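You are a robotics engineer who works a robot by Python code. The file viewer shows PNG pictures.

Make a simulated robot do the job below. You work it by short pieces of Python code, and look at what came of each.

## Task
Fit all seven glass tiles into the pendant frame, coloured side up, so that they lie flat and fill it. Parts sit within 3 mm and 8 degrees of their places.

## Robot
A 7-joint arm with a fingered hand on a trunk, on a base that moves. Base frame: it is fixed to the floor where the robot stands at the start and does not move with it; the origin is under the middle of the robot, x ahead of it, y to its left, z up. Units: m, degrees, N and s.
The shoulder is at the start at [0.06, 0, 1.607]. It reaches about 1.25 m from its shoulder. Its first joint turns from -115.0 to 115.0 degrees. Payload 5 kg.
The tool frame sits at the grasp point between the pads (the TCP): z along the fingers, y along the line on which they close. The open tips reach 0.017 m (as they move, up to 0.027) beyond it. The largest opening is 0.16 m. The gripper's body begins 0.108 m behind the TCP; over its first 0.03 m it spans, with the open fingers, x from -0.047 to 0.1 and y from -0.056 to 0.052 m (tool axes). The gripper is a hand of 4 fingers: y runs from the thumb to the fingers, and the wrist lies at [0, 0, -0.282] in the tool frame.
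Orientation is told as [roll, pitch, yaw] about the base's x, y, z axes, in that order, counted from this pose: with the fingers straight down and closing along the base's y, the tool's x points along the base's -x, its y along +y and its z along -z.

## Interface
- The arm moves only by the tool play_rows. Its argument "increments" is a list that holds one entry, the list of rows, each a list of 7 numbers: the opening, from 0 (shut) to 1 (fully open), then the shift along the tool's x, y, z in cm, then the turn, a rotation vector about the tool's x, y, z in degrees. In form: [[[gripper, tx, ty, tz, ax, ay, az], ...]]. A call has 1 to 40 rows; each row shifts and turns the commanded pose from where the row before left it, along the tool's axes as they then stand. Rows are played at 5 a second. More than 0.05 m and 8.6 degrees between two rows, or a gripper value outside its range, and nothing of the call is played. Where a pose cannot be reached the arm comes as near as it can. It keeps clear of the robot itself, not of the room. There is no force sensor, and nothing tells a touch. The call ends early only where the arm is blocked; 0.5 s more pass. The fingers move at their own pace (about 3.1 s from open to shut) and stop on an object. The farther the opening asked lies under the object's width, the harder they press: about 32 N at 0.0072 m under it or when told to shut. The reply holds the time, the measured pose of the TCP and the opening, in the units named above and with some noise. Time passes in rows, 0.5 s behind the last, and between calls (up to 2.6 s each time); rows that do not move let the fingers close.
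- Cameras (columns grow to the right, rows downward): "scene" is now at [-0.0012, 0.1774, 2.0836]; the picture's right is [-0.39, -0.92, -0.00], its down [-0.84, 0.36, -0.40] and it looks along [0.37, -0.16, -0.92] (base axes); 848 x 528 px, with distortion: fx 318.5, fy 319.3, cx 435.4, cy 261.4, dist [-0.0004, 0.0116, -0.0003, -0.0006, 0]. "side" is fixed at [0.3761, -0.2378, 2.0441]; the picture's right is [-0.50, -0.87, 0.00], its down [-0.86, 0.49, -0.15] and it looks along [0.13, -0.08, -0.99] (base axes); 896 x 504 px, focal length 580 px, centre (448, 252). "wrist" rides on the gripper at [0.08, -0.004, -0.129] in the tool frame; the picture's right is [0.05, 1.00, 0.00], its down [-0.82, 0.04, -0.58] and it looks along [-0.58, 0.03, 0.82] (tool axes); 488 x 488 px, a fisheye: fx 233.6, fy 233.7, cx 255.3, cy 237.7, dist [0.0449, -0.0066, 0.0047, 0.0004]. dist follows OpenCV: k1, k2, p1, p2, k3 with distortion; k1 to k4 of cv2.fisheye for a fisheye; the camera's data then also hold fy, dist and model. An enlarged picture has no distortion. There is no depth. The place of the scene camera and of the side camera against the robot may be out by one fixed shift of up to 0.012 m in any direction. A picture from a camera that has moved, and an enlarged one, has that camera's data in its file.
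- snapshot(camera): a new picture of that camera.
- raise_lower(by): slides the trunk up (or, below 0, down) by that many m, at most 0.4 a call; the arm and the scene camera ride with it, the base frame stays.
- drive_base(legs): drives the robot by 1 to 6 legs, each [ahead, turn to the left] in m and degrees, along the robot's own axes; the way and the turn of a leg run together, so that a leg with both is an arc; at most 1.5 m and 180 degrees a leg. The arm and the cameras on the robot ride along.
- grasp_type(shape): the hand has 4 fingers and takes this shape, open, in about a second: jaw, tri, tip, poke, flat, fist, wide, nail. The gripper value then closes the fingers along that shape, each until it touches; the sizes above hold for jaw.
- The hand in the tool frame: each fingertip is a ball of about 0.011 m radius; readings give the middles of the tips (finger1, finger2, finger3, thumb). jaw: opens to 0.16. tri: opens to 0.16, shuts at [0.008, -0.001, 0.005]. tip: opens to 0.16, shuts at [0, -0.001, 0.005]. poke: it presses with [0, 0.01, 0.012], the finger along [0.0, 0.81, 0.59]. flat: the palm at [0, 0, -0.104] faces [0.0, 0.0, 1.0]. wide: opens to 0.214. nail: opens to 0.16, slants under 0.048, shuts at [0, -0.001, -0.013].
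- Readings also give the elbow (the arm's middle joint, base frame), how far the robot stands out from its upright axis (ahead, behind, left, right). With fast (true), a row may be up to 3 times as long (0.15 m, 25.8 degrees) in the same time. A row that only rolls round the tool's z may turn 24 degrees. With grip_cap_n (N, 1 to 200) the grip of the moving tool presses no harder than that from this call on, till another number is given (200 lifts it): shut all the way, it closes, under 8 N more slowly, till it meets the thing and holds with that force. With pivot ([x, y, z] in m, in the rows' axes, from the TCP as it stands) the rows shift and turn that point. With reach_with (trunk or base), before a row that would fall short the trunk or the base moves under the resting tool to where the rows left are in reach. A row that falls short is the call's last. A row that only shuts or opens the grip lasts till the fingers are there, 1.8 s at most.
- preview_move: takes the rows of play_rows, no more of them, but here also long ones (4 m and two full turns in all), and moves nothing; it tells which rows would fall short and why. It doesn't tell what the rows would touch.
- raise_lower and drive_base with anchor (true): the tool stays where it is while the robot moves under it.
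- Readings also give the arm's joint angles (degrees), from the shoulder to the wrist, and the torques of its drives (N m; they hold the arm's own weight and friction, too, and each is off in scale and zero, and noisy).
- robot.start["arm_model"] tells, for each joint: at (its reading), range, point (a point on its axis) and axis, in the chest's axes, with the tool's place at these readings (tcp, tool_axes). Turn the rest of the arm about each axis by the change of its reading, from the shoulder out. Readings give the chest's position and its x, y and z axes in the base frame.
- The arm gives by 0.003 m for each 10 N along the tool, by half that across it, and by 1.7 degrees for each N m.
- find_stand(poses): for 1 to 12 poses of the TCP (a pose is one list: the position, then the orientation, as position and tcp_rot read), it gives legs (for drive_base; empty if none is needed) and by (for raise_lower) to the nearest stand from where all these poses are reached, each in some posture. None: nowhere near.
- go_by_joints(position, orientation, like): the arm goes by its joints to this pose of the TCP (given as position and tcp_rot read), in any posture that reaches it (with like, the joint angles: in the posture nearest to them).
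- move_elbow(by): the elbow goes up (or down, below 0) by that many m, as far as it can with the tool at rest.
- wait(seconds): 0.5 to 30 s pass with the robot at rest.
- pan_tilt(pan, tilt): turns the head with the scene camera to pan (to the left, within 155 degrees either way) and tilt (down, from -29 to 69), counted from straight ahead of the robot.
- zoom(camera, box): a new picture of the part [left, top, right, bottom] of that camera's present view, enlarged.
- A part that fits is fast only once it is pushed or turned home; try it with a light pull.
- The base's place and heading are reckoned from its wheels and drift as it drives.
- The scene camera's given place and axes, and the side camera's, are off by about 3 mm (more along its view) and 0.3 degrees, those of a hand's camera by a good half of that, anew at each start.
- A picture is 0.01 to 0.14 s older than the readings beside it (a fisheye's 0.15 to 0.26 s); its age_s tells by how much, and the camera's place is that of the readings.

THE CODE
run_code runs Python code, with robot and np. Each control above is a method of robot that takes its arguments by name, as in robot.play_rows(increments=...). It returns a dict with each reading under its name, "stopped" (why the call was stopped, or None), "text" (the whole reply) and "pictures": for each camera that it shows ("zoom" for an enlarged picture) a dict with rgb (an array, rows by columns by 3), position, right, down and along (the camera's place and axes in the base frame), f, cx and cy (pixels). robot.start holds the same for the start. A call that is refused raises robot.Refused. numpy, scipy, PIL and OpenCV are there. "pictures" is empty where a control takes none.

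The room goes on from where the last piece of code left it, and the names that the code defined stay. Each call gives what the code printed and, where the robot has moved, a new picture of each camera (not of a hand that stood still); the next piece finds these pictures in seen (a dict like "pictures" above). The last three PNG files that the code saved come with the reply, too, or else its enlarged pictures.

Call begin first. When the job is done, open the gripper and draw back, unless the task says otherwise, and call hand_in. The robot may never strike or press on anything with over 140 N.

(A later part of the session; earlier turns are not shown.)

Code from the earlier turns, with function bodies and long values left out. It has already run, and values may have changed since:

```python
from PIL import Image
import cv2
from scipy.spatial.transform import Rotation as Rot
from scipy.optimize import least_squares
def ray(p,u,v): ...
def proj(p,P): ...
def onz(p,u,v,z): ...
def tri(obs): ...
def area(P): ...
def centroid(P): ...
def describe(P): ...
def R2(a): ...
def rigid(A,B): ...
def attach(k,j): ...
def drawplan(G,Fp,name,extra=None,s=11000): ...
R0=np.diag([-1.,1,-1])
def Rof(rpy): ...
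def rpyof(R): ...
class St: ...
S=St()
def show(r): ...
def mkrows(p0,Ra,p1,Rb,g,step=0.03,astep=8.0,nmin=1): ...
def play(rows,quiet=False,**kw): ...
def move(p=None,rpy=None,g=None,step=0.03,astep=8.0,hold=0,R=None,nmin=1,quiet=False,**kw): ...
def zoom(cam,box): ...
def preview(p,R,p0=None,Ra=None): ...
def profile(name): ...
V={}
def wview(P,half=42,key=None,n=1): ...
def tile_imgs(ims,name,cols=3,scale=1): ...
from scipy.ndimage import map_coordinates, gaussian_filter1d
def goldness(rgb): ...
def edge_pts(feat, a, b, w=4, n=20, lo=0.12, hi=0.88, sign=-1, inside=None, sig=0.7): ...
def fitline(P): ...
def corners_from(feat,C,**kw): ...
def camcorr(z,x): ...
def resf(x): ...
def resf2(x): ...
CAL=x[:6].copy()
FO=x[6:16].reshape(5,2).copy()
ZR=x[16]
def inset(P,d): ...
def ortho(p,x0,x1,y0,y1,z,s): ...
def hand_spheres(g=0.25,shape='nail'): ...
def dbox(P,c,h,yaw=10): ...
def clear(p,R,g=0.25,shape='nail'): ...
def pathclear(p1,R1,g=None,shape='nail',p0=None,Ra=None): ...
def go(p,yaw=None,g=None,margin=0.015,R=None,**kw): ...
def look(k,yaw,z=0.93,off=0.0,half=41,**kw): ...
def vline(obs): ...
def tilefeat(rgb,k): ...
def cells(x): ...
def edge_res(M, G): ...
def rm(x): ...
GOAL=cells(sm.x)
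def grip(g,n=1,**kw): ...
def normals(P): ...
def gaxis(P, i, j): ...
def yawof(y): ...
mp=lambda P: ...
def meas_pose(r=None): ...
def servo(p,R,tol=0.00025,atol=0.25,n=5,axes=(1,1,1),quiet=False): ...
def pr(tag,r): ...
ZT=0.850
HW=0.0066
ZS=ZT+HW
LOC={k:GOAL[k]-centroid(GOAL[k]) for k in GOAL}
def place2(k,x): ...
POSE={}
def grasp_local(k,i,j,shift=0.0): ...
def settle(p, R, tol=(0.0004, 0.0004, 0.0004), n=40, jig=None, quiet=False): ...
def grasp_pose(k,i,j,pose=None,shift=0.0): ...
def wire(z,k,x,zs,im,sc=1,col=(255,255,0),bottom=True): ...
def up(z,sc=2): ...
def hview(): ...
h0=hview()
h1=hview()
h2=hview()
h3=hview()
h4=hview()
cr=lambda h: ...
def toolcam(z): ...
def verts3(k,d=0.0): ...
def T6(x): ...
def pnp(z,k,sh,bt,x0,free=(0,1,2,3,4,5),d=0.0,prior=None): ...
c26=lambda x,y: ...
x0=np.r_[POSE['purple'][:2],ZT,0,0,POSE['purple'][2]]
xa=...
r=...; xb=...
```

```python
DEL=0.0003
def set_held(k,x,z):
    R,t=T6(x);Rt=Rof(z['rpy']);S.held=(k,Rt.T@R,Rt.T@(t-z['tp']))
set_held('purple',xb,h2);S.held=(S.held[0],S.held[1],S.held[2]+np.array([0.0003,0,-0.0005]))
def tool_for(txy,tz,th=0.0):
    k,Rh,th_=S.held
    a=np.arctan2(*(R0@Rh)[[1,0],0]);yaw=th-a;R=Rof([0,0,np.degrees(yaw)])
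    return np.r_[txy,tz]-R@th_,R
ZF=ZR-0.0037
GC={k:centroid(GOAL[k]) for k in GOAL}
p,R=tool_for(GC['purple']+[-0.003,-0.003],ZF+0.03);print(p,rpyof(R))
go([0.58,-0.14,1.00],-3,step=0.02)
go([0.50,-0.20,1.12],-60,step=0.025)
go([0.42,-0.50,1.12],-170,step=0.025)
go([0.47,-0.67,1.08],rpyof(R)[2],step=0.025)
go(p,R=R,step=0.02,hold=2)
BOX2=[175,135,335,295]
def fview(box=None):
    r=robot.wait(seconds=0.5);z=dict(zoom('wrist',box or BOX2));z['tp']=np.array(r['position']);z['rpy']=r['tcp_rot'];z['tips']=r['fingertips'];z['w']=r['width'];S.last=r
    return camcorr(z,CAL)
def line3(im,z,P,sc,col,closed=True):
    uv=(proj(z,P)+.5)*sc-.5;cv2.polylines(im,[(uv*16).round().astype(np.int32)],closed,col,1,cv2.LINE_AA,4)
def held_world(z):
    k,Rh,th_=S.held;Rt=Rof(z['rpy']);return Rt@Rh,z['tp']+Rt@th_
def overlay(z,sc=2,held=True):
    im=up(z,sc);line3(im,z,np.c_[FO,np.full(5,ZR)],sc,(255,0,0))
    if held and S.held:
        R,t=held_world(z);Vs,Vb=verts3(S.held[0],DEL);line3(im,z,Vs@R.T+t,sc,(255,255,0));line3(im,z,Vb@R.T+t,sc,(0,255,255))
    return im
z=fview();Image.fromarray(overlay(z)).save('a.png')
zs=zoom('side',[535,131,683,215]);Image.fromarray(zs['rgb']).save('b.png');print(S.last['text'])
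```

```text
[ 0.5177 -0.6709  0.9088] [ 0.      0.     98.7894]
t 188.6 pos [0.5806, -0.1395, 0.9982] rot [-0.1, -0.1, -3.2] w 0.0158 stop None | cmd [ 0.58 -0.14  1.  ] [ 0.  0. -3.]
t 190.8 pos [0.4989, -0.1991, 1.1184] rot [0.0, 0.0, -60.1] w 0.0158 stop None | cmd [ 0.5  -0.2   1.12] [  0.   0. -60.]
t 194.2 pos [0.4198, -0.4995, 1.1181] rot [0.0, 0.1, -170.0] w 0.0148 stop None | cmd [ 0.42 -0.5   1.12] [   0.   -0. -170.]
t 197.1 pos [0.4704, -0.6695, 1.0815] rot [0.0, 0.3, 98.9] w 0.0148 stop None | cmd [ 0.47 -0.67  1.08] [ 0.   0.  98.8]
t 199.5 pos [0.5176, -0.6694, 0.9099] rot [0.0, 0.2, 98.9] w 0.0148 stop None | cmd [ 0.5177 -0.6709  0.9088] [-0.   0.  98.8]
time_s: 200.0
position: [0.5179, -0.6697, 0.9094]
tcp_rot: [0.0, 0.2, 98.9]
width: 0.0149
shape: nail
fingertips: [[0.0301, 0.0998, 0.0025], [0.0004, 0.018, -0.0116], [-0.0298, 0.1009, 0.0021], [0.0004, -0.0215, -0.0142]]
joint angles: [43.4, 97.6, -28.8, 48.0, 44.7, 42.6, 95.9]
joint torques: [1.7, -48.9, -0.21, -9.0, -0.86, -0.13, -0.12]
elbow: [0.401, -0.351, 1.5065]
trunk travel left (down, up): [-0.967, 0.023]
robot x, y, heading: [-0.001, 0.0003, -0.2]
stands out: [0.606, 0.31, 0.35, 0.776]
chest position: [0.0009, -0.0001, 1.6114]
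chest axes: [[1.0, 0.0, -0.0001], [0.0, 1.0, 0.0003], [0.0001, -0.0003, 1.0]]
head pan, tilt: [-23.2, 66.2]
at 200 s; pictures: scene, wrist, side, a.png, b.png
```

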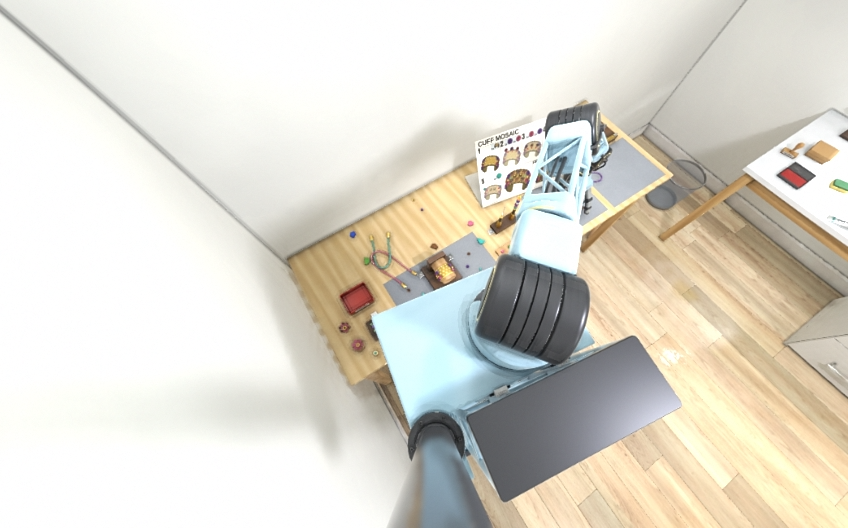

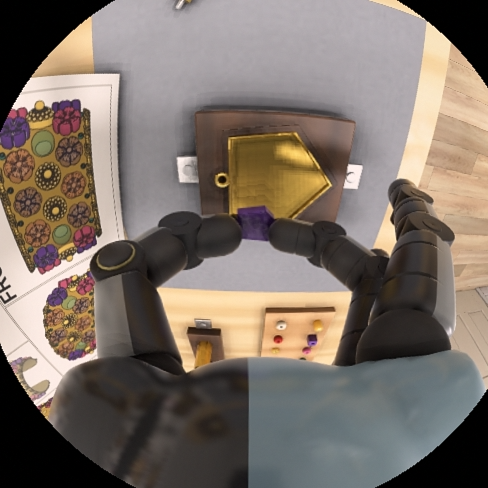

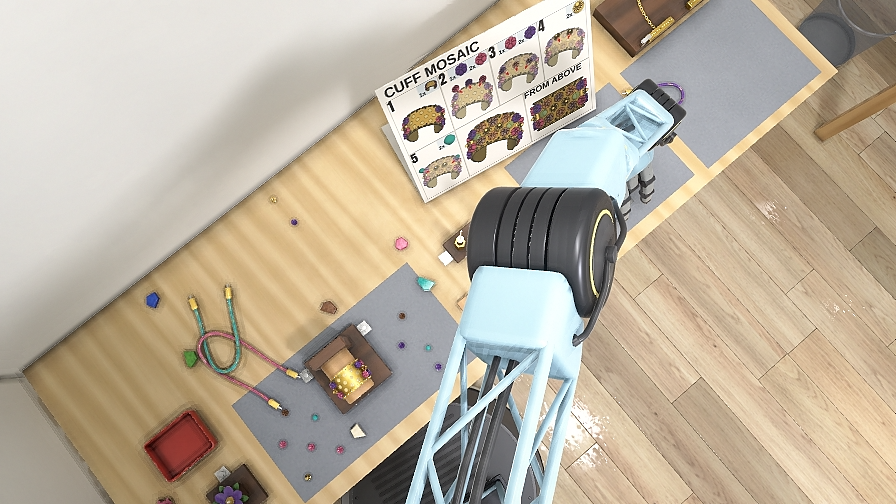

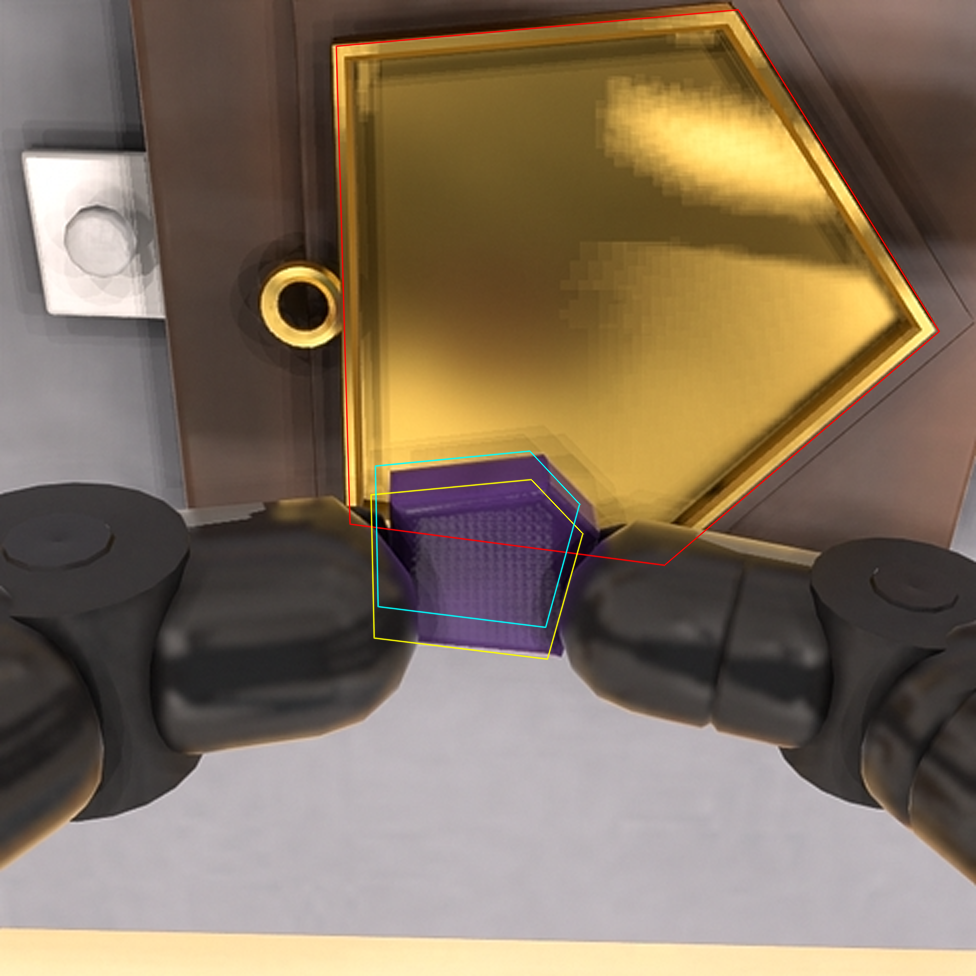

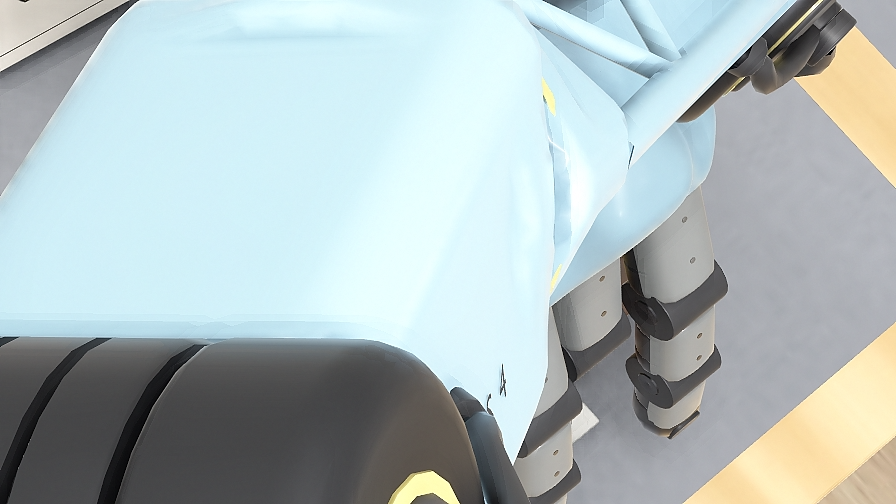

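```python
h5=hview()
im=up(h5,2.6);R,t=held_world(h5);Vs,Vb=verts3('purple',DEL);line3(im,h5,Vs@R.T+t,2.6,(255,255,0))
g_=lambda a:(255*(a/255.)**0.7).astype(np.uint8)
tile_imgs([cr(h4),g_(cr(h5))],'a.png',2,3.5);Image.fromarray(im).save('b.png');print(h5['tips'],h5['w'])
```

```text
[[0.0301, 0.0998, 0.0025], [-0.0001, 0.0179, -0.0121], [-0.0298, 0.1009, 0.0021], [-0.0001, -0.0198, -0.0133]] 0.0152
at 200 s; pictures: scene, wrist, side, a.png, b.png
```

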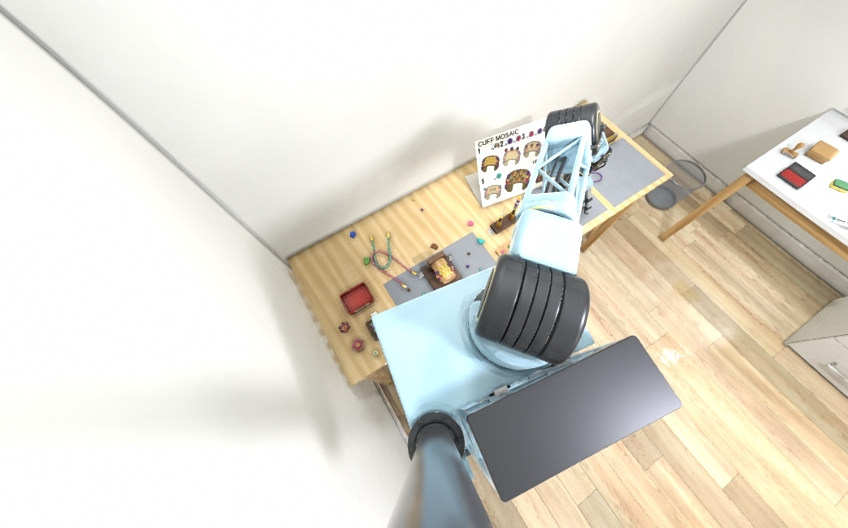

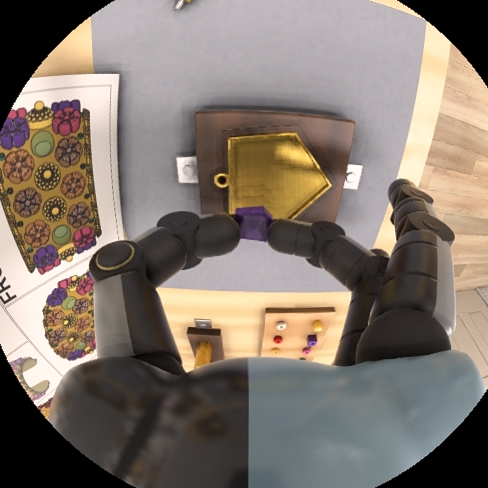

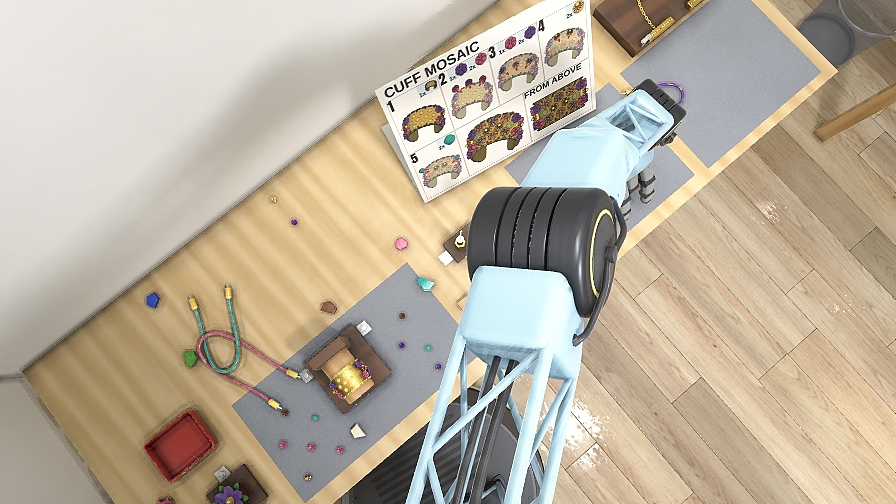

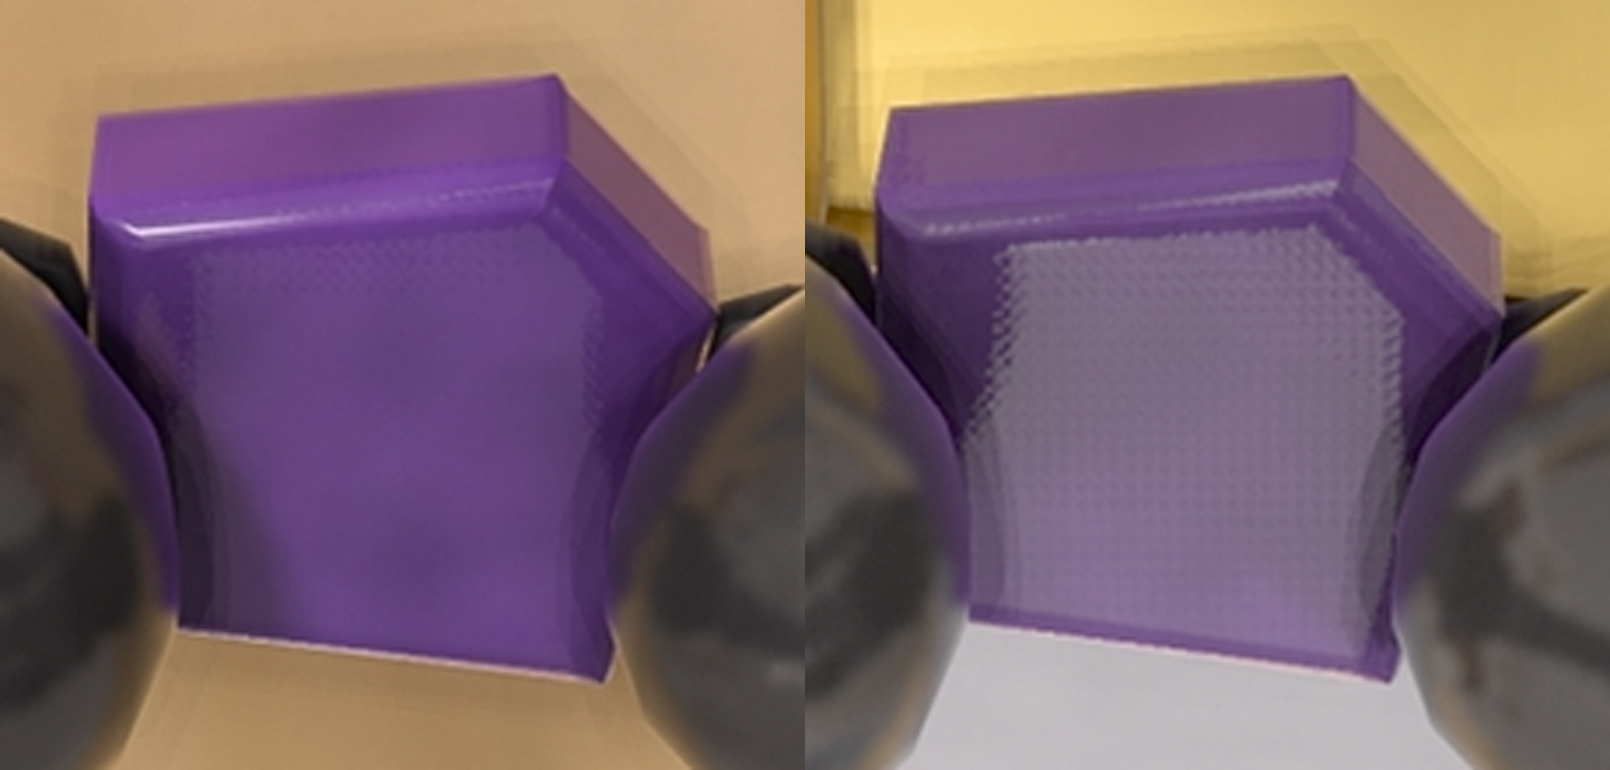

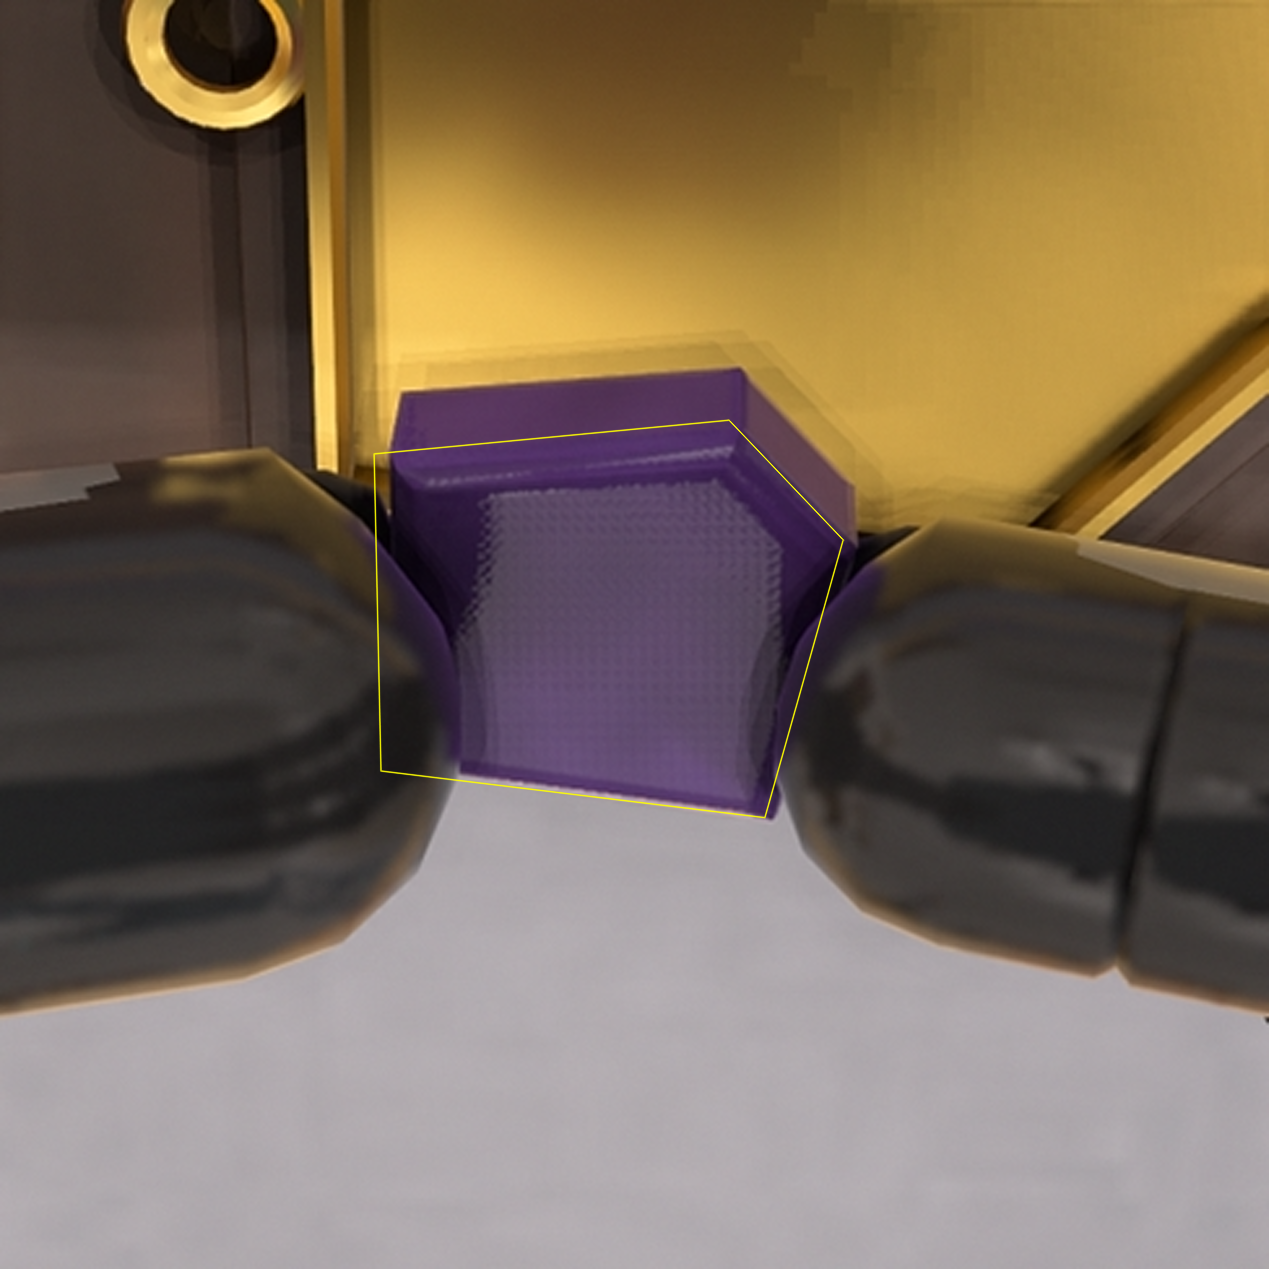

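```python
def camtool(z):
    Rt=Rof(z['rpy']);A=np.stack([z['right'],z['down'],z['along']],1)
    return (Rt.T@(z['position']-z['tp'])*1000).round(1),np.degrees(Rot.from_matrix(Rt.T@A).as_rotvec()).round(2)
for k in V:
    for z in V[k]: print(k,z['rpy'],z['tp'],*camtool(camcorr(z,CAL)))
for z in(h0,h1,h2,h3,h4,h5): print(z['rpy'],z['tp'],*camtool(z))
```

```text
frame [-0.1, 0.2, 0.0] [ 0.4698 -0.6963  0.9586] [  80.8   -3.4 -128.2] [-28.12 -26.53  84.06]
frame [-0.1, 0.2, 0.0] [ 0.5005 -0.7002  0.9387] [  81.7   -3.  -128.5] [-28.04 -26.62  84.1 ]
frame [-0.2, -0.1, -44.9] [ 0.4909 -0.6892  0.9491] [  79.9   -4.9 -128.7] [-28.1  -26.53  84.2 ]
frame [0.0, -0.1, -89.9] [ 0.4803 -0.7003  0.9608] [  81.7   -3.9 -128.4] [-28.07 -26.68  84.17]
frame [-0.1, 0.2, -134.7] [ 0.4904 -0.6985  0.9496] [  80.2   -3.9 -128. ] [-28.12 -26.68  84.25]
frame [-0.3, 0.0, -179.7] [ 0.5021 -0.7004  0.9392] [  79.1   -5.5 -128.8] [-28.32 -26.66  84.04]
teal [0.3, -0.2, -0.1] [ 0.4984 -0.2487  0.939 ] [  81.5   -3.7 -129.3] [-28.03 -26.83  84.08]
teal [-0.1, 0.1, -75.1] [ 0.4977 -0.2475  0.9396] [  80.8   -4.9 -127.9] [-27.93 -26.71  84.02]
pink [-0.1, 0.1, -75.0] [ 0.5929 -0.2446  0.9386] [  80.9   -2.8 -127.6] [-28.07 -26.64  84.16]
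pink [0.1, 0.1, 0.0] [ 0.5946 -0.2448  0.9397] [  80.6   -3.5 -128.3] [-28.13 -26.5   84.13]
purple [0.1, 0.1, 0.0] [ 0.6398 -0.1378  0.9283] [  79.7   -4.1 -129.4] [-28.15 -26.58  84.13]
purple [-0.1, -0.1, -90.0] [ 0.6405 -0.1594  0.9297] [  80.7   -4.8 -127.4] [-28.1  -26.58  83.94]
purple [-0.1, -0.1, -90.0] [ 0.6412 -0.0796  0.8994] [  80.5   -5.4 -127.9] [-28.12 -26.52  84.  ]
brown [0.0, -0.1, -80.1] [ 0.5905 -0.0512  0.9596] [  83.    -4.5 -129.3] [-28.08 -26.58  84.11]
brown [0.2, -0.1, 9.8] [ 0.5753 -0.0482  0.9406] [  81.    -2.6 -127.4] [-28.09 -26.52  84.05]
green [-0.1, 0.2, 0.2] [0.6024 0.2387 0.9289] [  80.1   -3.1 -128.1] [-28.09 -26.65  84.15]
green [0.0, 0.2, -80.0] [0.6032 0.238  0.9287] [  81.7   -3.8 -128.9] [-28.03 -26.69  84.04]
blue [0.2, 0.0, 10.1] [0.6985 0.2477 0.9183] [  80.    -5.2 -129.1] [-28.08 -26.57  84.14]
blue [0.0, 0.1, 70.0] [0.6914 0.2408 0.9386] [  78.8   -3.6 -128.2] [-28.12 -26.57  84.15]
cream [0.0, -0.1, 10.3] [0.2909 0.0158 0.9495] [  81.    -3.  -129.7] [-27.98 -26.55  84.29]
cream [-0.1, 0.1, 90.1] [0.2909 0.0004 0.9885] [  78.7   -4.8 -128.2] [-28.12 -26.52  84.23]
[0.0, 0.0, -3.2] [ 0.6399 -0.1435  0.8532] [  81.    -3.6 -130.3] [-27.96 -26.67  84.06]
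[1.0, -0.1, -3.1] [ 0.6403 -0.1407  0.8556] [  80.8   -5.8 -128.6] [-28.23 -26.52  84.18]
[-0.1, 0.0, -3.2] [ 0.6401 -0.1429  0.8933] [  80.8   -3.9 -128.7] [-28.1  -26.58  84.17]
[-0.1, 0.0, -3.2] [ 0.6401 -0.1429  0.8932] [  80.8   -3.9 -128.8] [-28.1  -26.58  84.16]
[-0.1, 0.0, -3.2] [ 0.6394 -0.1412  0.8948] [  79.8   -5.3 -128.3] [-28.15 -26.56  84.25]
[0.0, 0.2, 98.9] [ 0.5179 -0.6697  0.9094] [  80.2   -2.5 -128.1] [-28.15 -26.58  84.14]
at 200 s; pictures: none, as the robot has not moved
```

```python
D=[]
for k in V:
    for z in V[k]:
        zc=camcorr(z,CAL);A=np.stack([zc['right'],zc['down'],zc['along']],1)
        a=z['cR'].T@(zc['position']-z['cp'])*1000;b=z['cR'].T@(z['tp']-z['cp'])*1000
        c=z['cR'].T@(zc['position']+A@np.array([0,0,0.15])-z['cp'])*1000
        D.append(np.r_[a,b,c]);print(k,a.round(1),b.round(1),c.round(1),np.degrees(Rot.from_matrix(z['cR'].T@A).as_rotvec()).round(2))
print(np.std(D,0))
# true motion from images for small commanded steps
def frame_fit(z,edges=((0,.45,.9),(1,.1,.9),(2,.1,.9),(3,.1,.4)),w=6):
    f=goldness(z['rgb']);x=np.zeros(3);c=centroid(FO)
    for it in range(3):
        P=(FO-c)@R2(x[2]).T+c+x[:2];uv=proj(z,np.c_[P,np.full(5,ZR)]);obs=[]
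        for i,lo,hi in edges:
            for q in edge_pts(f,uv[i],uv[(i+1)%5],w=w if it==0 else 2.5,n=14,lo=lo,hi=hi,inside=uv.mean(0)):
                if 3<q[0]<484 and 3<q[1]<484: obs.append((i,onz(z,q[0],q[1],ZR)[:2]))
        def res(y):
            P=(FO-c)@R2(y[2]).T+c+y[:2];N=normals(P);return np.array([(q-P[i])@N[i] for i,q in obs])*1e4
        s=least_squares(res,x,x_scale=[1e-3,1e-3,.02],loss='cauchy');x=s.x
    return x,np.median(np.abs(s.fun))*0.1
BOX3=[170,110,350,290]
for i in range(8):
    z=fview(BOX3);x,e=frame_fit(z)
    print('cmd',(S.p*1e3).round(1),'tcp',(z['tp']*1e3).round(1),'cam',(z['position']*1e3).round(1),'true cam xy',((z['position'][:2]-x[:2])*1e3).round(2),round(np.degrees(x[2]),2),round(e,2))
    move(S.p+[-0.0003,0,0],hold=1,quiet=True)
```

```text
frame [  80.6   -3.5 -127.1] [ 0.2 -0.3  1.4] [-5.2  1.1 -4.1] [-27.89 -26.44  84.06]
frame [  80.8   -3.  -127.5] [-0.5 -0.2  1.3] [-5.   1.2 -4.5] [-27.81 -26.54  84.11]
frame [  80.    -3.4 -127.7] [-0.1  1.2  0.9] [-6.4  1.  -5.2] [-28.03 -26.73  84.03]
frame [  81.6   -3.8 -129. ] [-0.3  0.3 -0.8] [-5.   0.7 -6.6] [-28.16 -26.73  84.06]
frame [  81.1   -4.8 -127.9] [ 1.3 -0.8  0.4] [-4.9 -0.2 -5.1] [-27.94 -26.5   83.97]
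frame [  81.2   -4.9 -128. ] [2.1 0.4 0.8] [-5.5 -0.2 -5.7] [-28.14 -26.78  83.67]
teal [  80.5   -5.2 -128. ] [-1.4 -0.9  1. ] [-6.4 -0.6 -5.9] [-28.4  -26.8   84.23]
teal [  80.7   -3.7 -127.6] [0.1 0.8 0.4] [-5.3  0.1 -4.8] [-27.76 -26.73  84.11]
pink [  81.7   -4.1 -126.3] [ 1.1 -1.5  1.4] [-4.3  0.1 -3.5] [-27.91 -26.63  84.15]
pink [  80.4   -3.2 -128.1] [0.1 0.4 0.3] [-5.5  1.7 -5.3] [-28.14 -26.35  84.18]
purple [  80.4   -3.  -127.8] [0.9 1.2 1.7] [-5.7  1.8 -5.1] [-28.15 -26.43  84.17]
purple [  80.6   -4.8 -127. ] [-0.4 -0.2  0.3] [-5.9 -0.3 -4.5] [-28.09 -26.73  83.9 ]
purple [  80.2   -4.7 -127.2] [-0.6  0.5  0.6] [-6.2 -0.1 -4.7] [-28.11 -26.67  83.95]
brown [  84.    -3.7 -128.7] [0.7 0.6 0.4] [-2.5  0.7 -6.2] [-28.14 -26.69  84.19]
brown [  80.6   -1.1 -127.8] [-0.6  1.7 -0.6] [-5.7  3.8 -5.3] [-28.3  -26.52  84.28]
green [  81.2   -2.1 -127.3] [1.5 1.1 1.1] [-4.7  2.4 -4.4] [-27.9  -26.51  83.96]
green [  81.7   -4.4 -127.9] [ 0.5 -0.6  1.3] [-4.2 -0.1 -5. ] [-27.88 -26.53  84.07]
blue [  81.    -2.8 -127.4] [1.  2.9 1.7] [-5.2  2.3 -4.8] [-28.26 -26.4   84.1 ]
blue [  77.3   -4.7 -126.9] [-1.2 -1.   1.4] [-8.7 -0.1 -4.1] [-28.05 -26.49  84.17]
cream [  80.1   -2.8 -129.1] [-1.   0.6  0.5] [-6.1  2.  -6.5] [-28.11 -26.54  83.98]
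cream [  78.1   -5.6 -126.8] [-0.4 -0.9  1.5] [-7.9 -1.  -4. ] [-27.98 -26.48  84.12]
[1.2675 1.0787 0.6861 0.9204 1.0367 0.6711 1.2467 1.1789 0.7909]
cmd [ 517.7 -670.9  908.8] tcp [ 517.9 -669.7  909.4] cam [ 532.7 -748.  1037.8] true cam xy [ 532.14 -748.28] 0.04 0.02
cmd [ 517.4 -670.9  908.8] tcp [ 516.4 -669.5  908.1] cam [ 532.7 -748.3 1037.5] true cam xy [ 532.23 -748.52] 0.04 0.02
cmd [ 517.1 -670.9  908.8] tcp [ 516.4 -669.4  908.1] cam [ 532.7 -748.2 1037.5] true cam xy [ 532.23 -748.49] 0.04 0.02
cmd [ 516.8 -670.9  908.8] tcp [ 516.4 -669.4  908.1] cam [ 532.8 -748.3 1037.5] true cam xy [ 532.23 -748.49] 0.05 0.02
cmd [ 516.5 -670.9  908.8] tcp [ 516.4 -671.3  908.6] cam [ 532.5 -748.9 1038.1] true cam xy [ 531.73 -749.55] 0.04 0.03
cmd [ 516.2 -670.9  908.8] tcp [ 515.5 -671.5  908.2] cam [ 532.1 -748.9 1037.6] true cam xy [ 531.21 -749.66] 0.04 0.03
cmd [ 515.9 -670.9  908.8] tcp [ 515.5 -671.5  908.2] cam [ 532.1 -748.9 1037.6] true cam xy [ 531.24 -749.62] 0.04 0.02
cmd [ 515.6 -670.9  908.8] tcp [ 514.2 -670.7  909.6] cam [ 532.  -748.4 1037.3] true cam xy [ 530.47 -749.39] 0.05 0.02
at 209 s; pictures: scene, wrist, side, 317_zoom.png, 320_zoom.png, 323_zoom.png
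```

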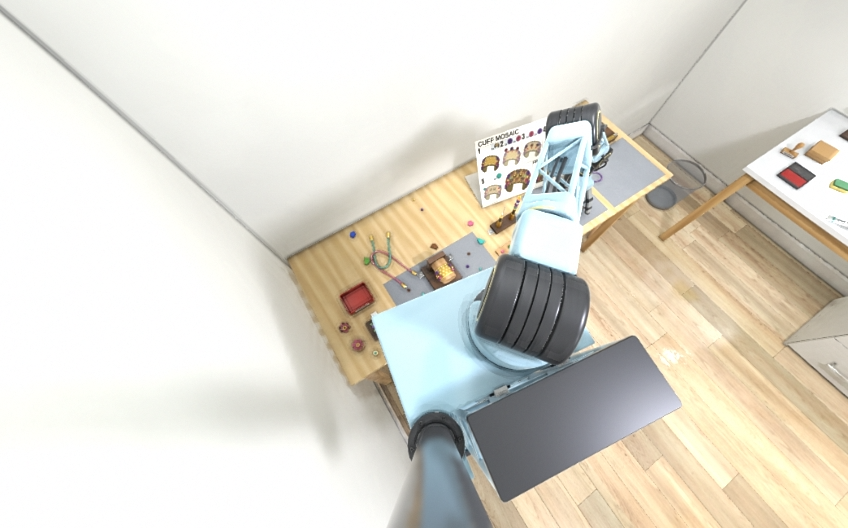

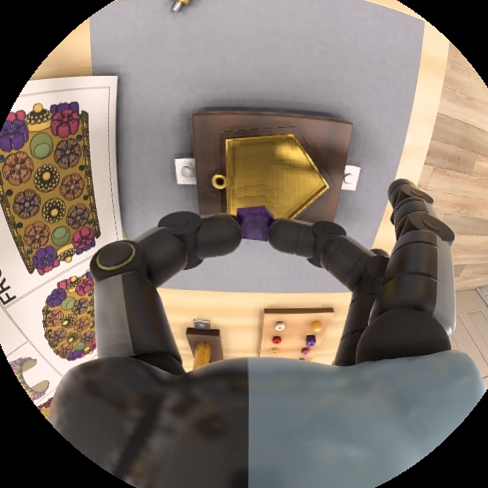

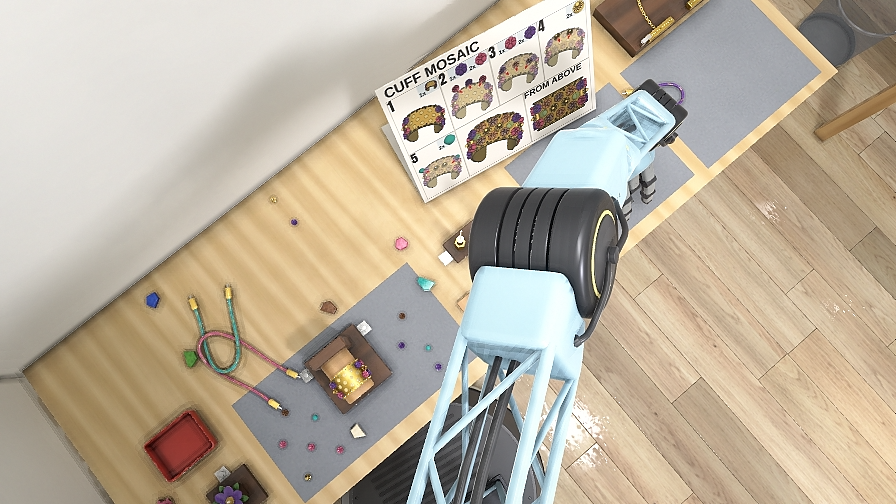

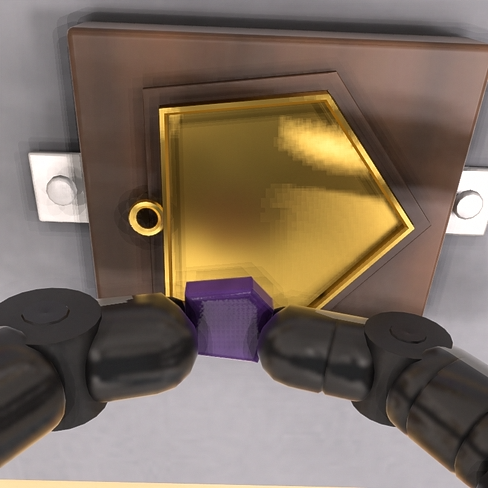

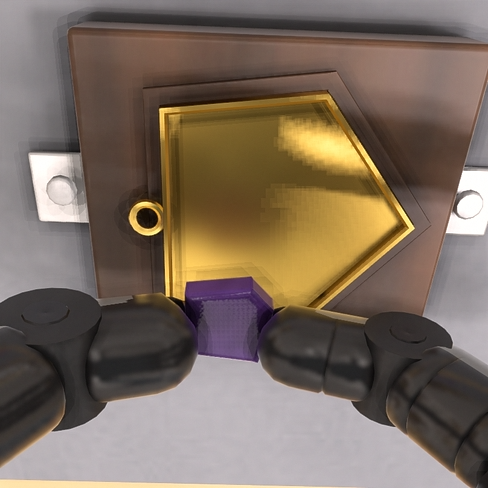

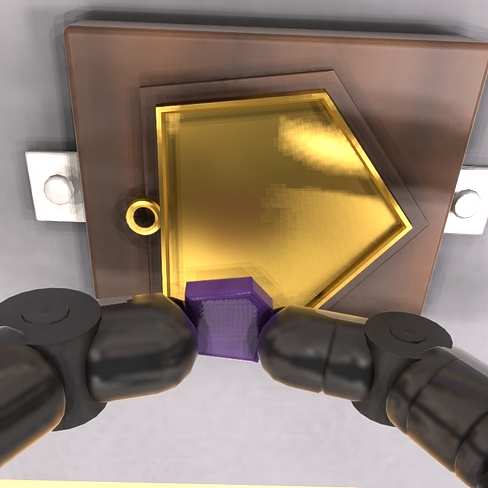

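```python
CT=np.array([80.6,-4.0,-128.5])*1e-3;RCT=Rot.from_rotvec(np.radians([-28.09,-26.6,84.12])).as_matrix()
def tool_from_cam(z):
    A=np.stack([z['right'],z['down'],z['along']],1);Rt=A@RCT.T;return z['position']-Rt@CT,Rt
def prof(rgb,c,e,nn,s):
    o=0
    for kk in(-3,-1.5,0,1.5,3):
        uv=(c+kk*e+s[:,None]*nn).astype(np.float32);o=o+cv2.remap(rgb,uv[None,:,0],uv[None,:,1],cv2.INTER_CUBIC)[0].astype(float)/5
    return o
strips=[]
for k in ('purple','green','teal','pink','brown','cream'):
  for z in V[k][:2]:
    zc=camcorr(z,CAL);M=np.array([onz(zc,u,v,ZS)[:2] for u,v in z['C']]);th,t,_=rigid(LOC[k],M);P=LOC[k]@R2(th).T+t;N=normals(P)
    for i in range(len(P)):
        a,b=P[i],P[(i+1)%len(P)];m=(a+b)/2;tn=((zc['position'][:2]-m)@N[i])/(zc['position'][2]-ZS)
        zz=ZT if tn>0 else ZS;ds=np.arange(-1.5,1.5,0.01)*1e-3;o=0
        for tt in np.linspace(-.2,.2,9):
            uv=proj(zc,np.c_[m+tt*(b-a)+ds[:,None]*N[i],np.full(len(ds),zz)]).astype(np.float32);o=o+cv2.remap(z['rgb'],uv[None,:,0],uv[None,:,1],cv2.INTER_CUBIC).astype(float)/9
        strips.append((k,tn,o))
cols=[]
for k in ('purple','green','teal','pink','brown','cream'):
    L=sorted([s for s in strips if s[0]==k],key=lambda s:s[1]);im=np.vstack([np.repeat(s[2],40,0) for s in L]).astype(np.uint8).copy()
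    for j,s in enumerate(L): cv2.putText(im,'%.2f'%s[1],(5,j*40+25),0,0.5,(255,255,255),1);cv2.line(im,(150,j*40),(150,j*40+8),(255,255,0),1);cv2.line(im,(180,j*40),(180,j*40+8),(0,255,255),1)
    cols.append(im)
tile_imgs(cols,'a.png',6)
```

```text
at 209 s; pictures: a.png
```

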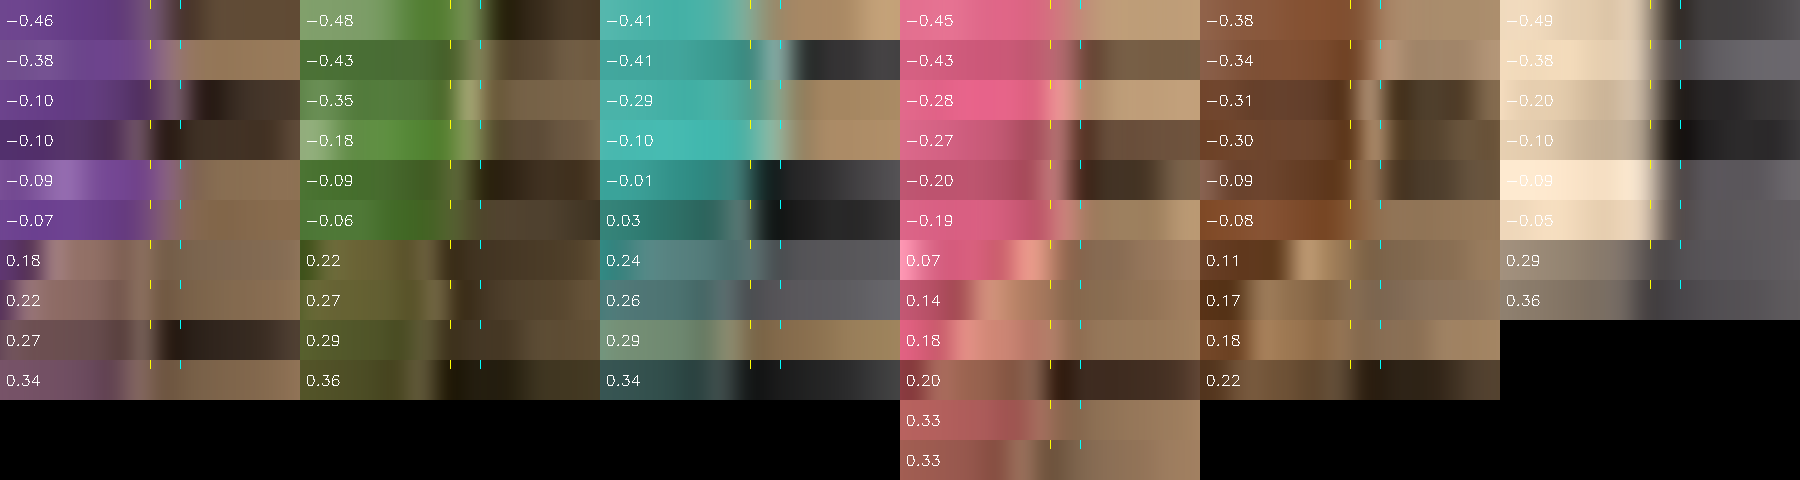

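```python
DEL=0.00015
def finger_mask(z,U,w=None):
    # True where pixel rays pass through the pinching fingers (tool-frame model)
    tp_,Rt=tool_from_cam(z);w=z['w'] if w is None else w
    c=Rt.T@(z['position']-tp_);U=np.atleast_2d(U)
    d=np.c_[(U[:,0]-z['cx'])/z['f'],(U[:,1]-z['cy'])/z['f'],np.ones(len(U))]@np.stack([z['right'],z['down'],z['along']])@Rt;d/=np.linalg.norm(d,axis=1)[:,None]
    m=np.zeros(len(U),bool)
    for sg,y0,r in((1,w/2+0.0105,0.0125),(-1,-w/2-0.0135,0.0145)):
        for a in np.arange(0,0.05,0.005):
            q=np.array([0,y0+sg*a,-0.0128-a*0.33])-c;m|=np.linalg.norm(np.cross(d,q),axis=1)<r+(0.004 if a>0.02 else 0)
        q=np.array([0,y0-sg*0.002,-0.001])-c;m|=np.linalg.norm(np.cross(d,q),axis=1)<0.0075
    return m
def sil_edges(k,R,t,cam):
    # silhouette edges of the tile in own coordinates
    P=LOC[k];n=len(P);N=normals(P);c=R.T@(cam-t);face=[(c[:2]-P[i])@N[i]>0 for i in range(n)]
    Ps=inset(P,-0.0002);Pb=inset(P,-0.00005);E=[]
    for i in range(n):
        j=(i+1)%n
        E.append((np.r_[Pb[i],0],np.r_[Pb[j],0]) if face[i] else (np.r_[Ps[i],HW],np.r_[Ps[j],HW]))
        if face[i]!=face[j]: E.append((np.r_[Pb[j],0],np.r_[Ps[j],HW]))
    return E
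def find_edge(rgbf,c,e,nn,w):
    s=np.arange(-w,w+.01,0.25);pr=prof(rgbf,c,e*0.5,nn,s)
    g=np.linalg.norm(np.gradient(gaussian_filter1d(pr,2.5,axis=0,mode='nearest'),axis=0),axis=1)*4
    gw=g*np.exp(-0.5*(s/(w*0.9))**2);i=np.argmax(gw)
    if not 0<i<len(s)-1 or g[i]<3: return None
    return c+s[i]*nn
def track(z,k,x0,prior,free=(0,1,2,3,4,5),ws=(9,5,3,2.5),mask=True,xp=None,occl=None):
    x=np.array(x0,float);free=list(free);rgbf=z['rgb'].astype(np.float32);xp=np.array(x0 if xp is None else xp,float)
    for w in ws:
        R,t=T6(x);obs=[];cen=proj(z,t+R@[0,0,HW/2])[0]
        for a,b in sil_edges(k,R,t,z['position']):
            ua,ub=proj(z,np.array([a,b])@R.T+t);L=np.linalg.norm(ub-ua)
            if L<8: continue
            e=(ub-ua)/L;nn=np.array([e[1],-e[0]]);nn*=np.sign(nn@(ua-cen))
            C=ua+np.arange(4,L-3.9,4.)[:,None]*e
            if mask and len(C): C=C[~finger_mask(z,C)]
            if occl is not None and len(C): C=C[~occl(C)]
            for c in C:
                if not(8<c[0]<480 and 8<c[1]<480):continue
                q=find_edge(rgbf,c,e,nn,w)
                if q is not None: obs.append(np.r_[a,b,q])
        obs=np.array(obs)
        def f(y):
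            xx=x.copy();xx[free]=y;R,t=T6(xx);A=proj(z,obs[:,:3]@R.T+t);B=proj(z,obs[:,3:6]@R.T+t);E=B-A;E/=np.linalg.norm(E,axis=1)[:,None]
            r=(obs[:,6]-A[:,0])*E[:,1]-(obs[:,7]-A[:,1])*E[:,0];s=max(0.6,w/4)
            r=np.sign(r)*s*np.sqrt(np.log1p((r/s)**2))
            return np.r_[r/1.5,((xx-xp)/prior)[free]]
        s=least_squares(f,x[free],x_scale=np.array([1e-3]*3+[.02]*3)[free]);x[free]=s.x
    return x,obs,np.median(np.abs(s.fun[:len(obs)]))*1.5
def x6(R,t):
    a=np.arctan2(R[1,0],R[0,0]);rv=Rot.from_matrix(R@Rot.from_euler('z',-a).as_matrix()).as_rotvec();return np.r_[t,rv[:2],a+rv[2]]
def set_held(k,x,z):
    R,t=T6(x);tp_,Rt=tool_from_cam(z);S.held=(k,Rt.T@R,Rt.T@(t-tp_))
def held_world(z):
    k,Rh,th_=S.held;tp_,Rt=tool_from_cam(z);return Rt@Rh,tp_+Rt@th_
def track_held(z,ws=(9,5,3,2.5),zsig=0.0005):
    k=S.held[0];R,t=held_world(z);x0=x6(R,t);xp=x0.copy();xp[2]=tool_from_cam(z)[0][2]-S.hz;xp[3:5]=0
    x,obs,e=track(z,k,x0,np.array([.01,.01,zsig,.04,.04,.3]),ws=ws,xp=xp);set_held(k,x,z);z['obs']=obs
    return x,e
def frame_cam(z,edges=None,w=6):
    # correct the camera pose from the frame's rim as seen in this picture
    f=goldness(z['rgb']);x=np.zeros(6);P=np.c_[FO,np.full(5,ZR)];c=P.mean(0)
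    def cam(y):
        o=dict(z);Q=Rot.from_rotvec(y[3:]).as_matrix();o['position']=z['position']+y[:3]
        for a in('right','down','along'):o[a]=Q@z[a]
        return o
    for it,ww in enumerate((w,3,2)):
        zc=cam(x);uv=proj(zc,P);obs=[]
        for i in range(5):
            Q=edge_pts(f,uv[i],uv[(i+1)%5],w=ww,n=24,lo=.05,hi=.95,inside=uv.mean(0))
            Q=Q[(Q[:,0]>4)&(Q[:,0]<483)&(Q[:,1]>4)&(Q[:,1]<483)&(Q[:,2]>8)]
            if len(Q): Q=Q[~finger_mask(z,Q[:,:2])]
            if len(Q): Q=Q[~tiles_mask(zc,Q[:,:2])]
            obs+=[(i,q[0],q[1]) for q in Q]
        obs=np.array(obs);I=obs[:,0].astype(int)
        def res(y):
            uv=proj(cam(y),P);A=uv[I];E=uv[(I+1)%5]-A;E/=np.linalg.norm(E,axis=1)[:,None]
            r=(obs[:,1]-A[:,0])*E[:,1]-(obs[:,2]-A[:,1])*E[:,0];s=max(.3,ww/5)
            return np.r_[np.sign(r)*s*np.sqrt(np.log1p((r/s)**2))/0.6,y[:3]/np.array([.0007,.0007,.0004]),y[3:]/0.0015]
        s=least_squares(res,x,x_scale=1e-3);x=s.x
    o=cam(x);o['fobs']=obs;o['fq']=(np.bincount(I,minlength=5),round(float(np.median(np.abs(s.fun[:len(I)]))*.6),2),(x[:3]*1e3).round(2));return o
PLACED={};S.held=None
def tiles_mask(z,U,skip=None,front=False):
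    m=np.zeros(len(U),bool);L=[(k,*T6(x)) for k,x in PLACED.items() if k!=skip]
    if S.held and S.held[0]!=skip: L.append((S.held[0],*held_world(z)))
    for k,R,t in L:
        Vs,Vb=verts3(k,0.0006);H=cv2.convexHull(proj(z,np.vstack([Vs,Vb])@R.T+t).astype(np.float32))
        m|=np.array([cv2.pointPolygonTest(H,(float(u),float(v)),False)>=0 for u,v in U])
    return m
def overlay(z,sc=2,goal=True):
    im=up(z,sc);line3(im,z,np.c_[FO,np.full(5,ZR)],sc,(255,0,0))
    if S.held:
        R,t=held_world(z);Vs,Vb=verts3(S.held[0],DEL);line3(im,z,Vs@R.T+t,sc,(255,255,0));line3(im,z,Vb@R.T+t,sc,(0,255,255))
    for k,x in PLACED.items():
        R,t=T6(x);line3(im,z,verts3(k,DEL)[0]@R.T+t,sc,(255,255,255))
    if 'obs' in z:
        for q in z['obs'][:,6:]: cv2.circle(im,tuple((((q+.5)*sc-.5)*16).astype(int).tolist()),20,(0,255,0),-1,cv2.LINE_AA,4)
    if 'fobs' in z:
        for q in z['fobs'][:,1:]: cv2.circle(im,tuple((((q+.5)*sc-.5)*16).astype(int).tolist()),20,(0,120,255),-1,cv2.LINE_AA,4)
    return im
xa,obs,e=track(h0,'purple',xa,np.array([.01,.01,.001,.04,.04,.3]),(0,1,5));print(xa,e,tool_from_cam(h0)[0])
xa6,obs,e=track(h0,'purple',xa,np.array([.01,.01,.005,.1,.1,.3]));print(xa6,e)
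S.hz=tool_from_cam(h0)[0][2]-ZT
set_held('purple',xb,h2)
for h in(h2,h4,h5):
    x,e=track_held(h,zsig=0.002);print((S.held[2]*1e3).round(2),np.degrees(x[3:]),e,len(h['obs']))
z=frame_cam(fview(BOX3));x,e=track_held(z);print(z['fq'],x,e,(S.held[2]*1e3).round(2))
Image.fromarray(overlay(z,2.4)).save('a.png')
```

```text
[ 0.6409 -0.1435  0.85    0.      0.     -1.7136] 0.3076615196057222 [ 0.6394 -0.1434  0.8549]
[ 0.6394 -0.1435  0.8522  0.0031  0.0483 -1.7163] 0.22383117935113453
[-0.3  -0.63  5.54] [   0.0672    2.2937 -102.1827] 0.18643476485952593 83
[-0.3  -0.6   5.52] [   0.1367    2.2643 -102.1904] 0.027373768715675473 83
[-0.08 -1.27  5.4 ] [-2.9631  0.4389 -0.6063] 0.06089491351522182 82
(array([20, 24, 24, 20,  0]), 0.1, array([-1.85, -1.38,  0.96])) [ 0.5145 -0.6713  0.9039 -0.0483 -0.0128  0.0033] 0.22995827899172808 [ 0.17 -0.3   5.17]
at 209 s; pictures: scene, wrist, side, a.png
```

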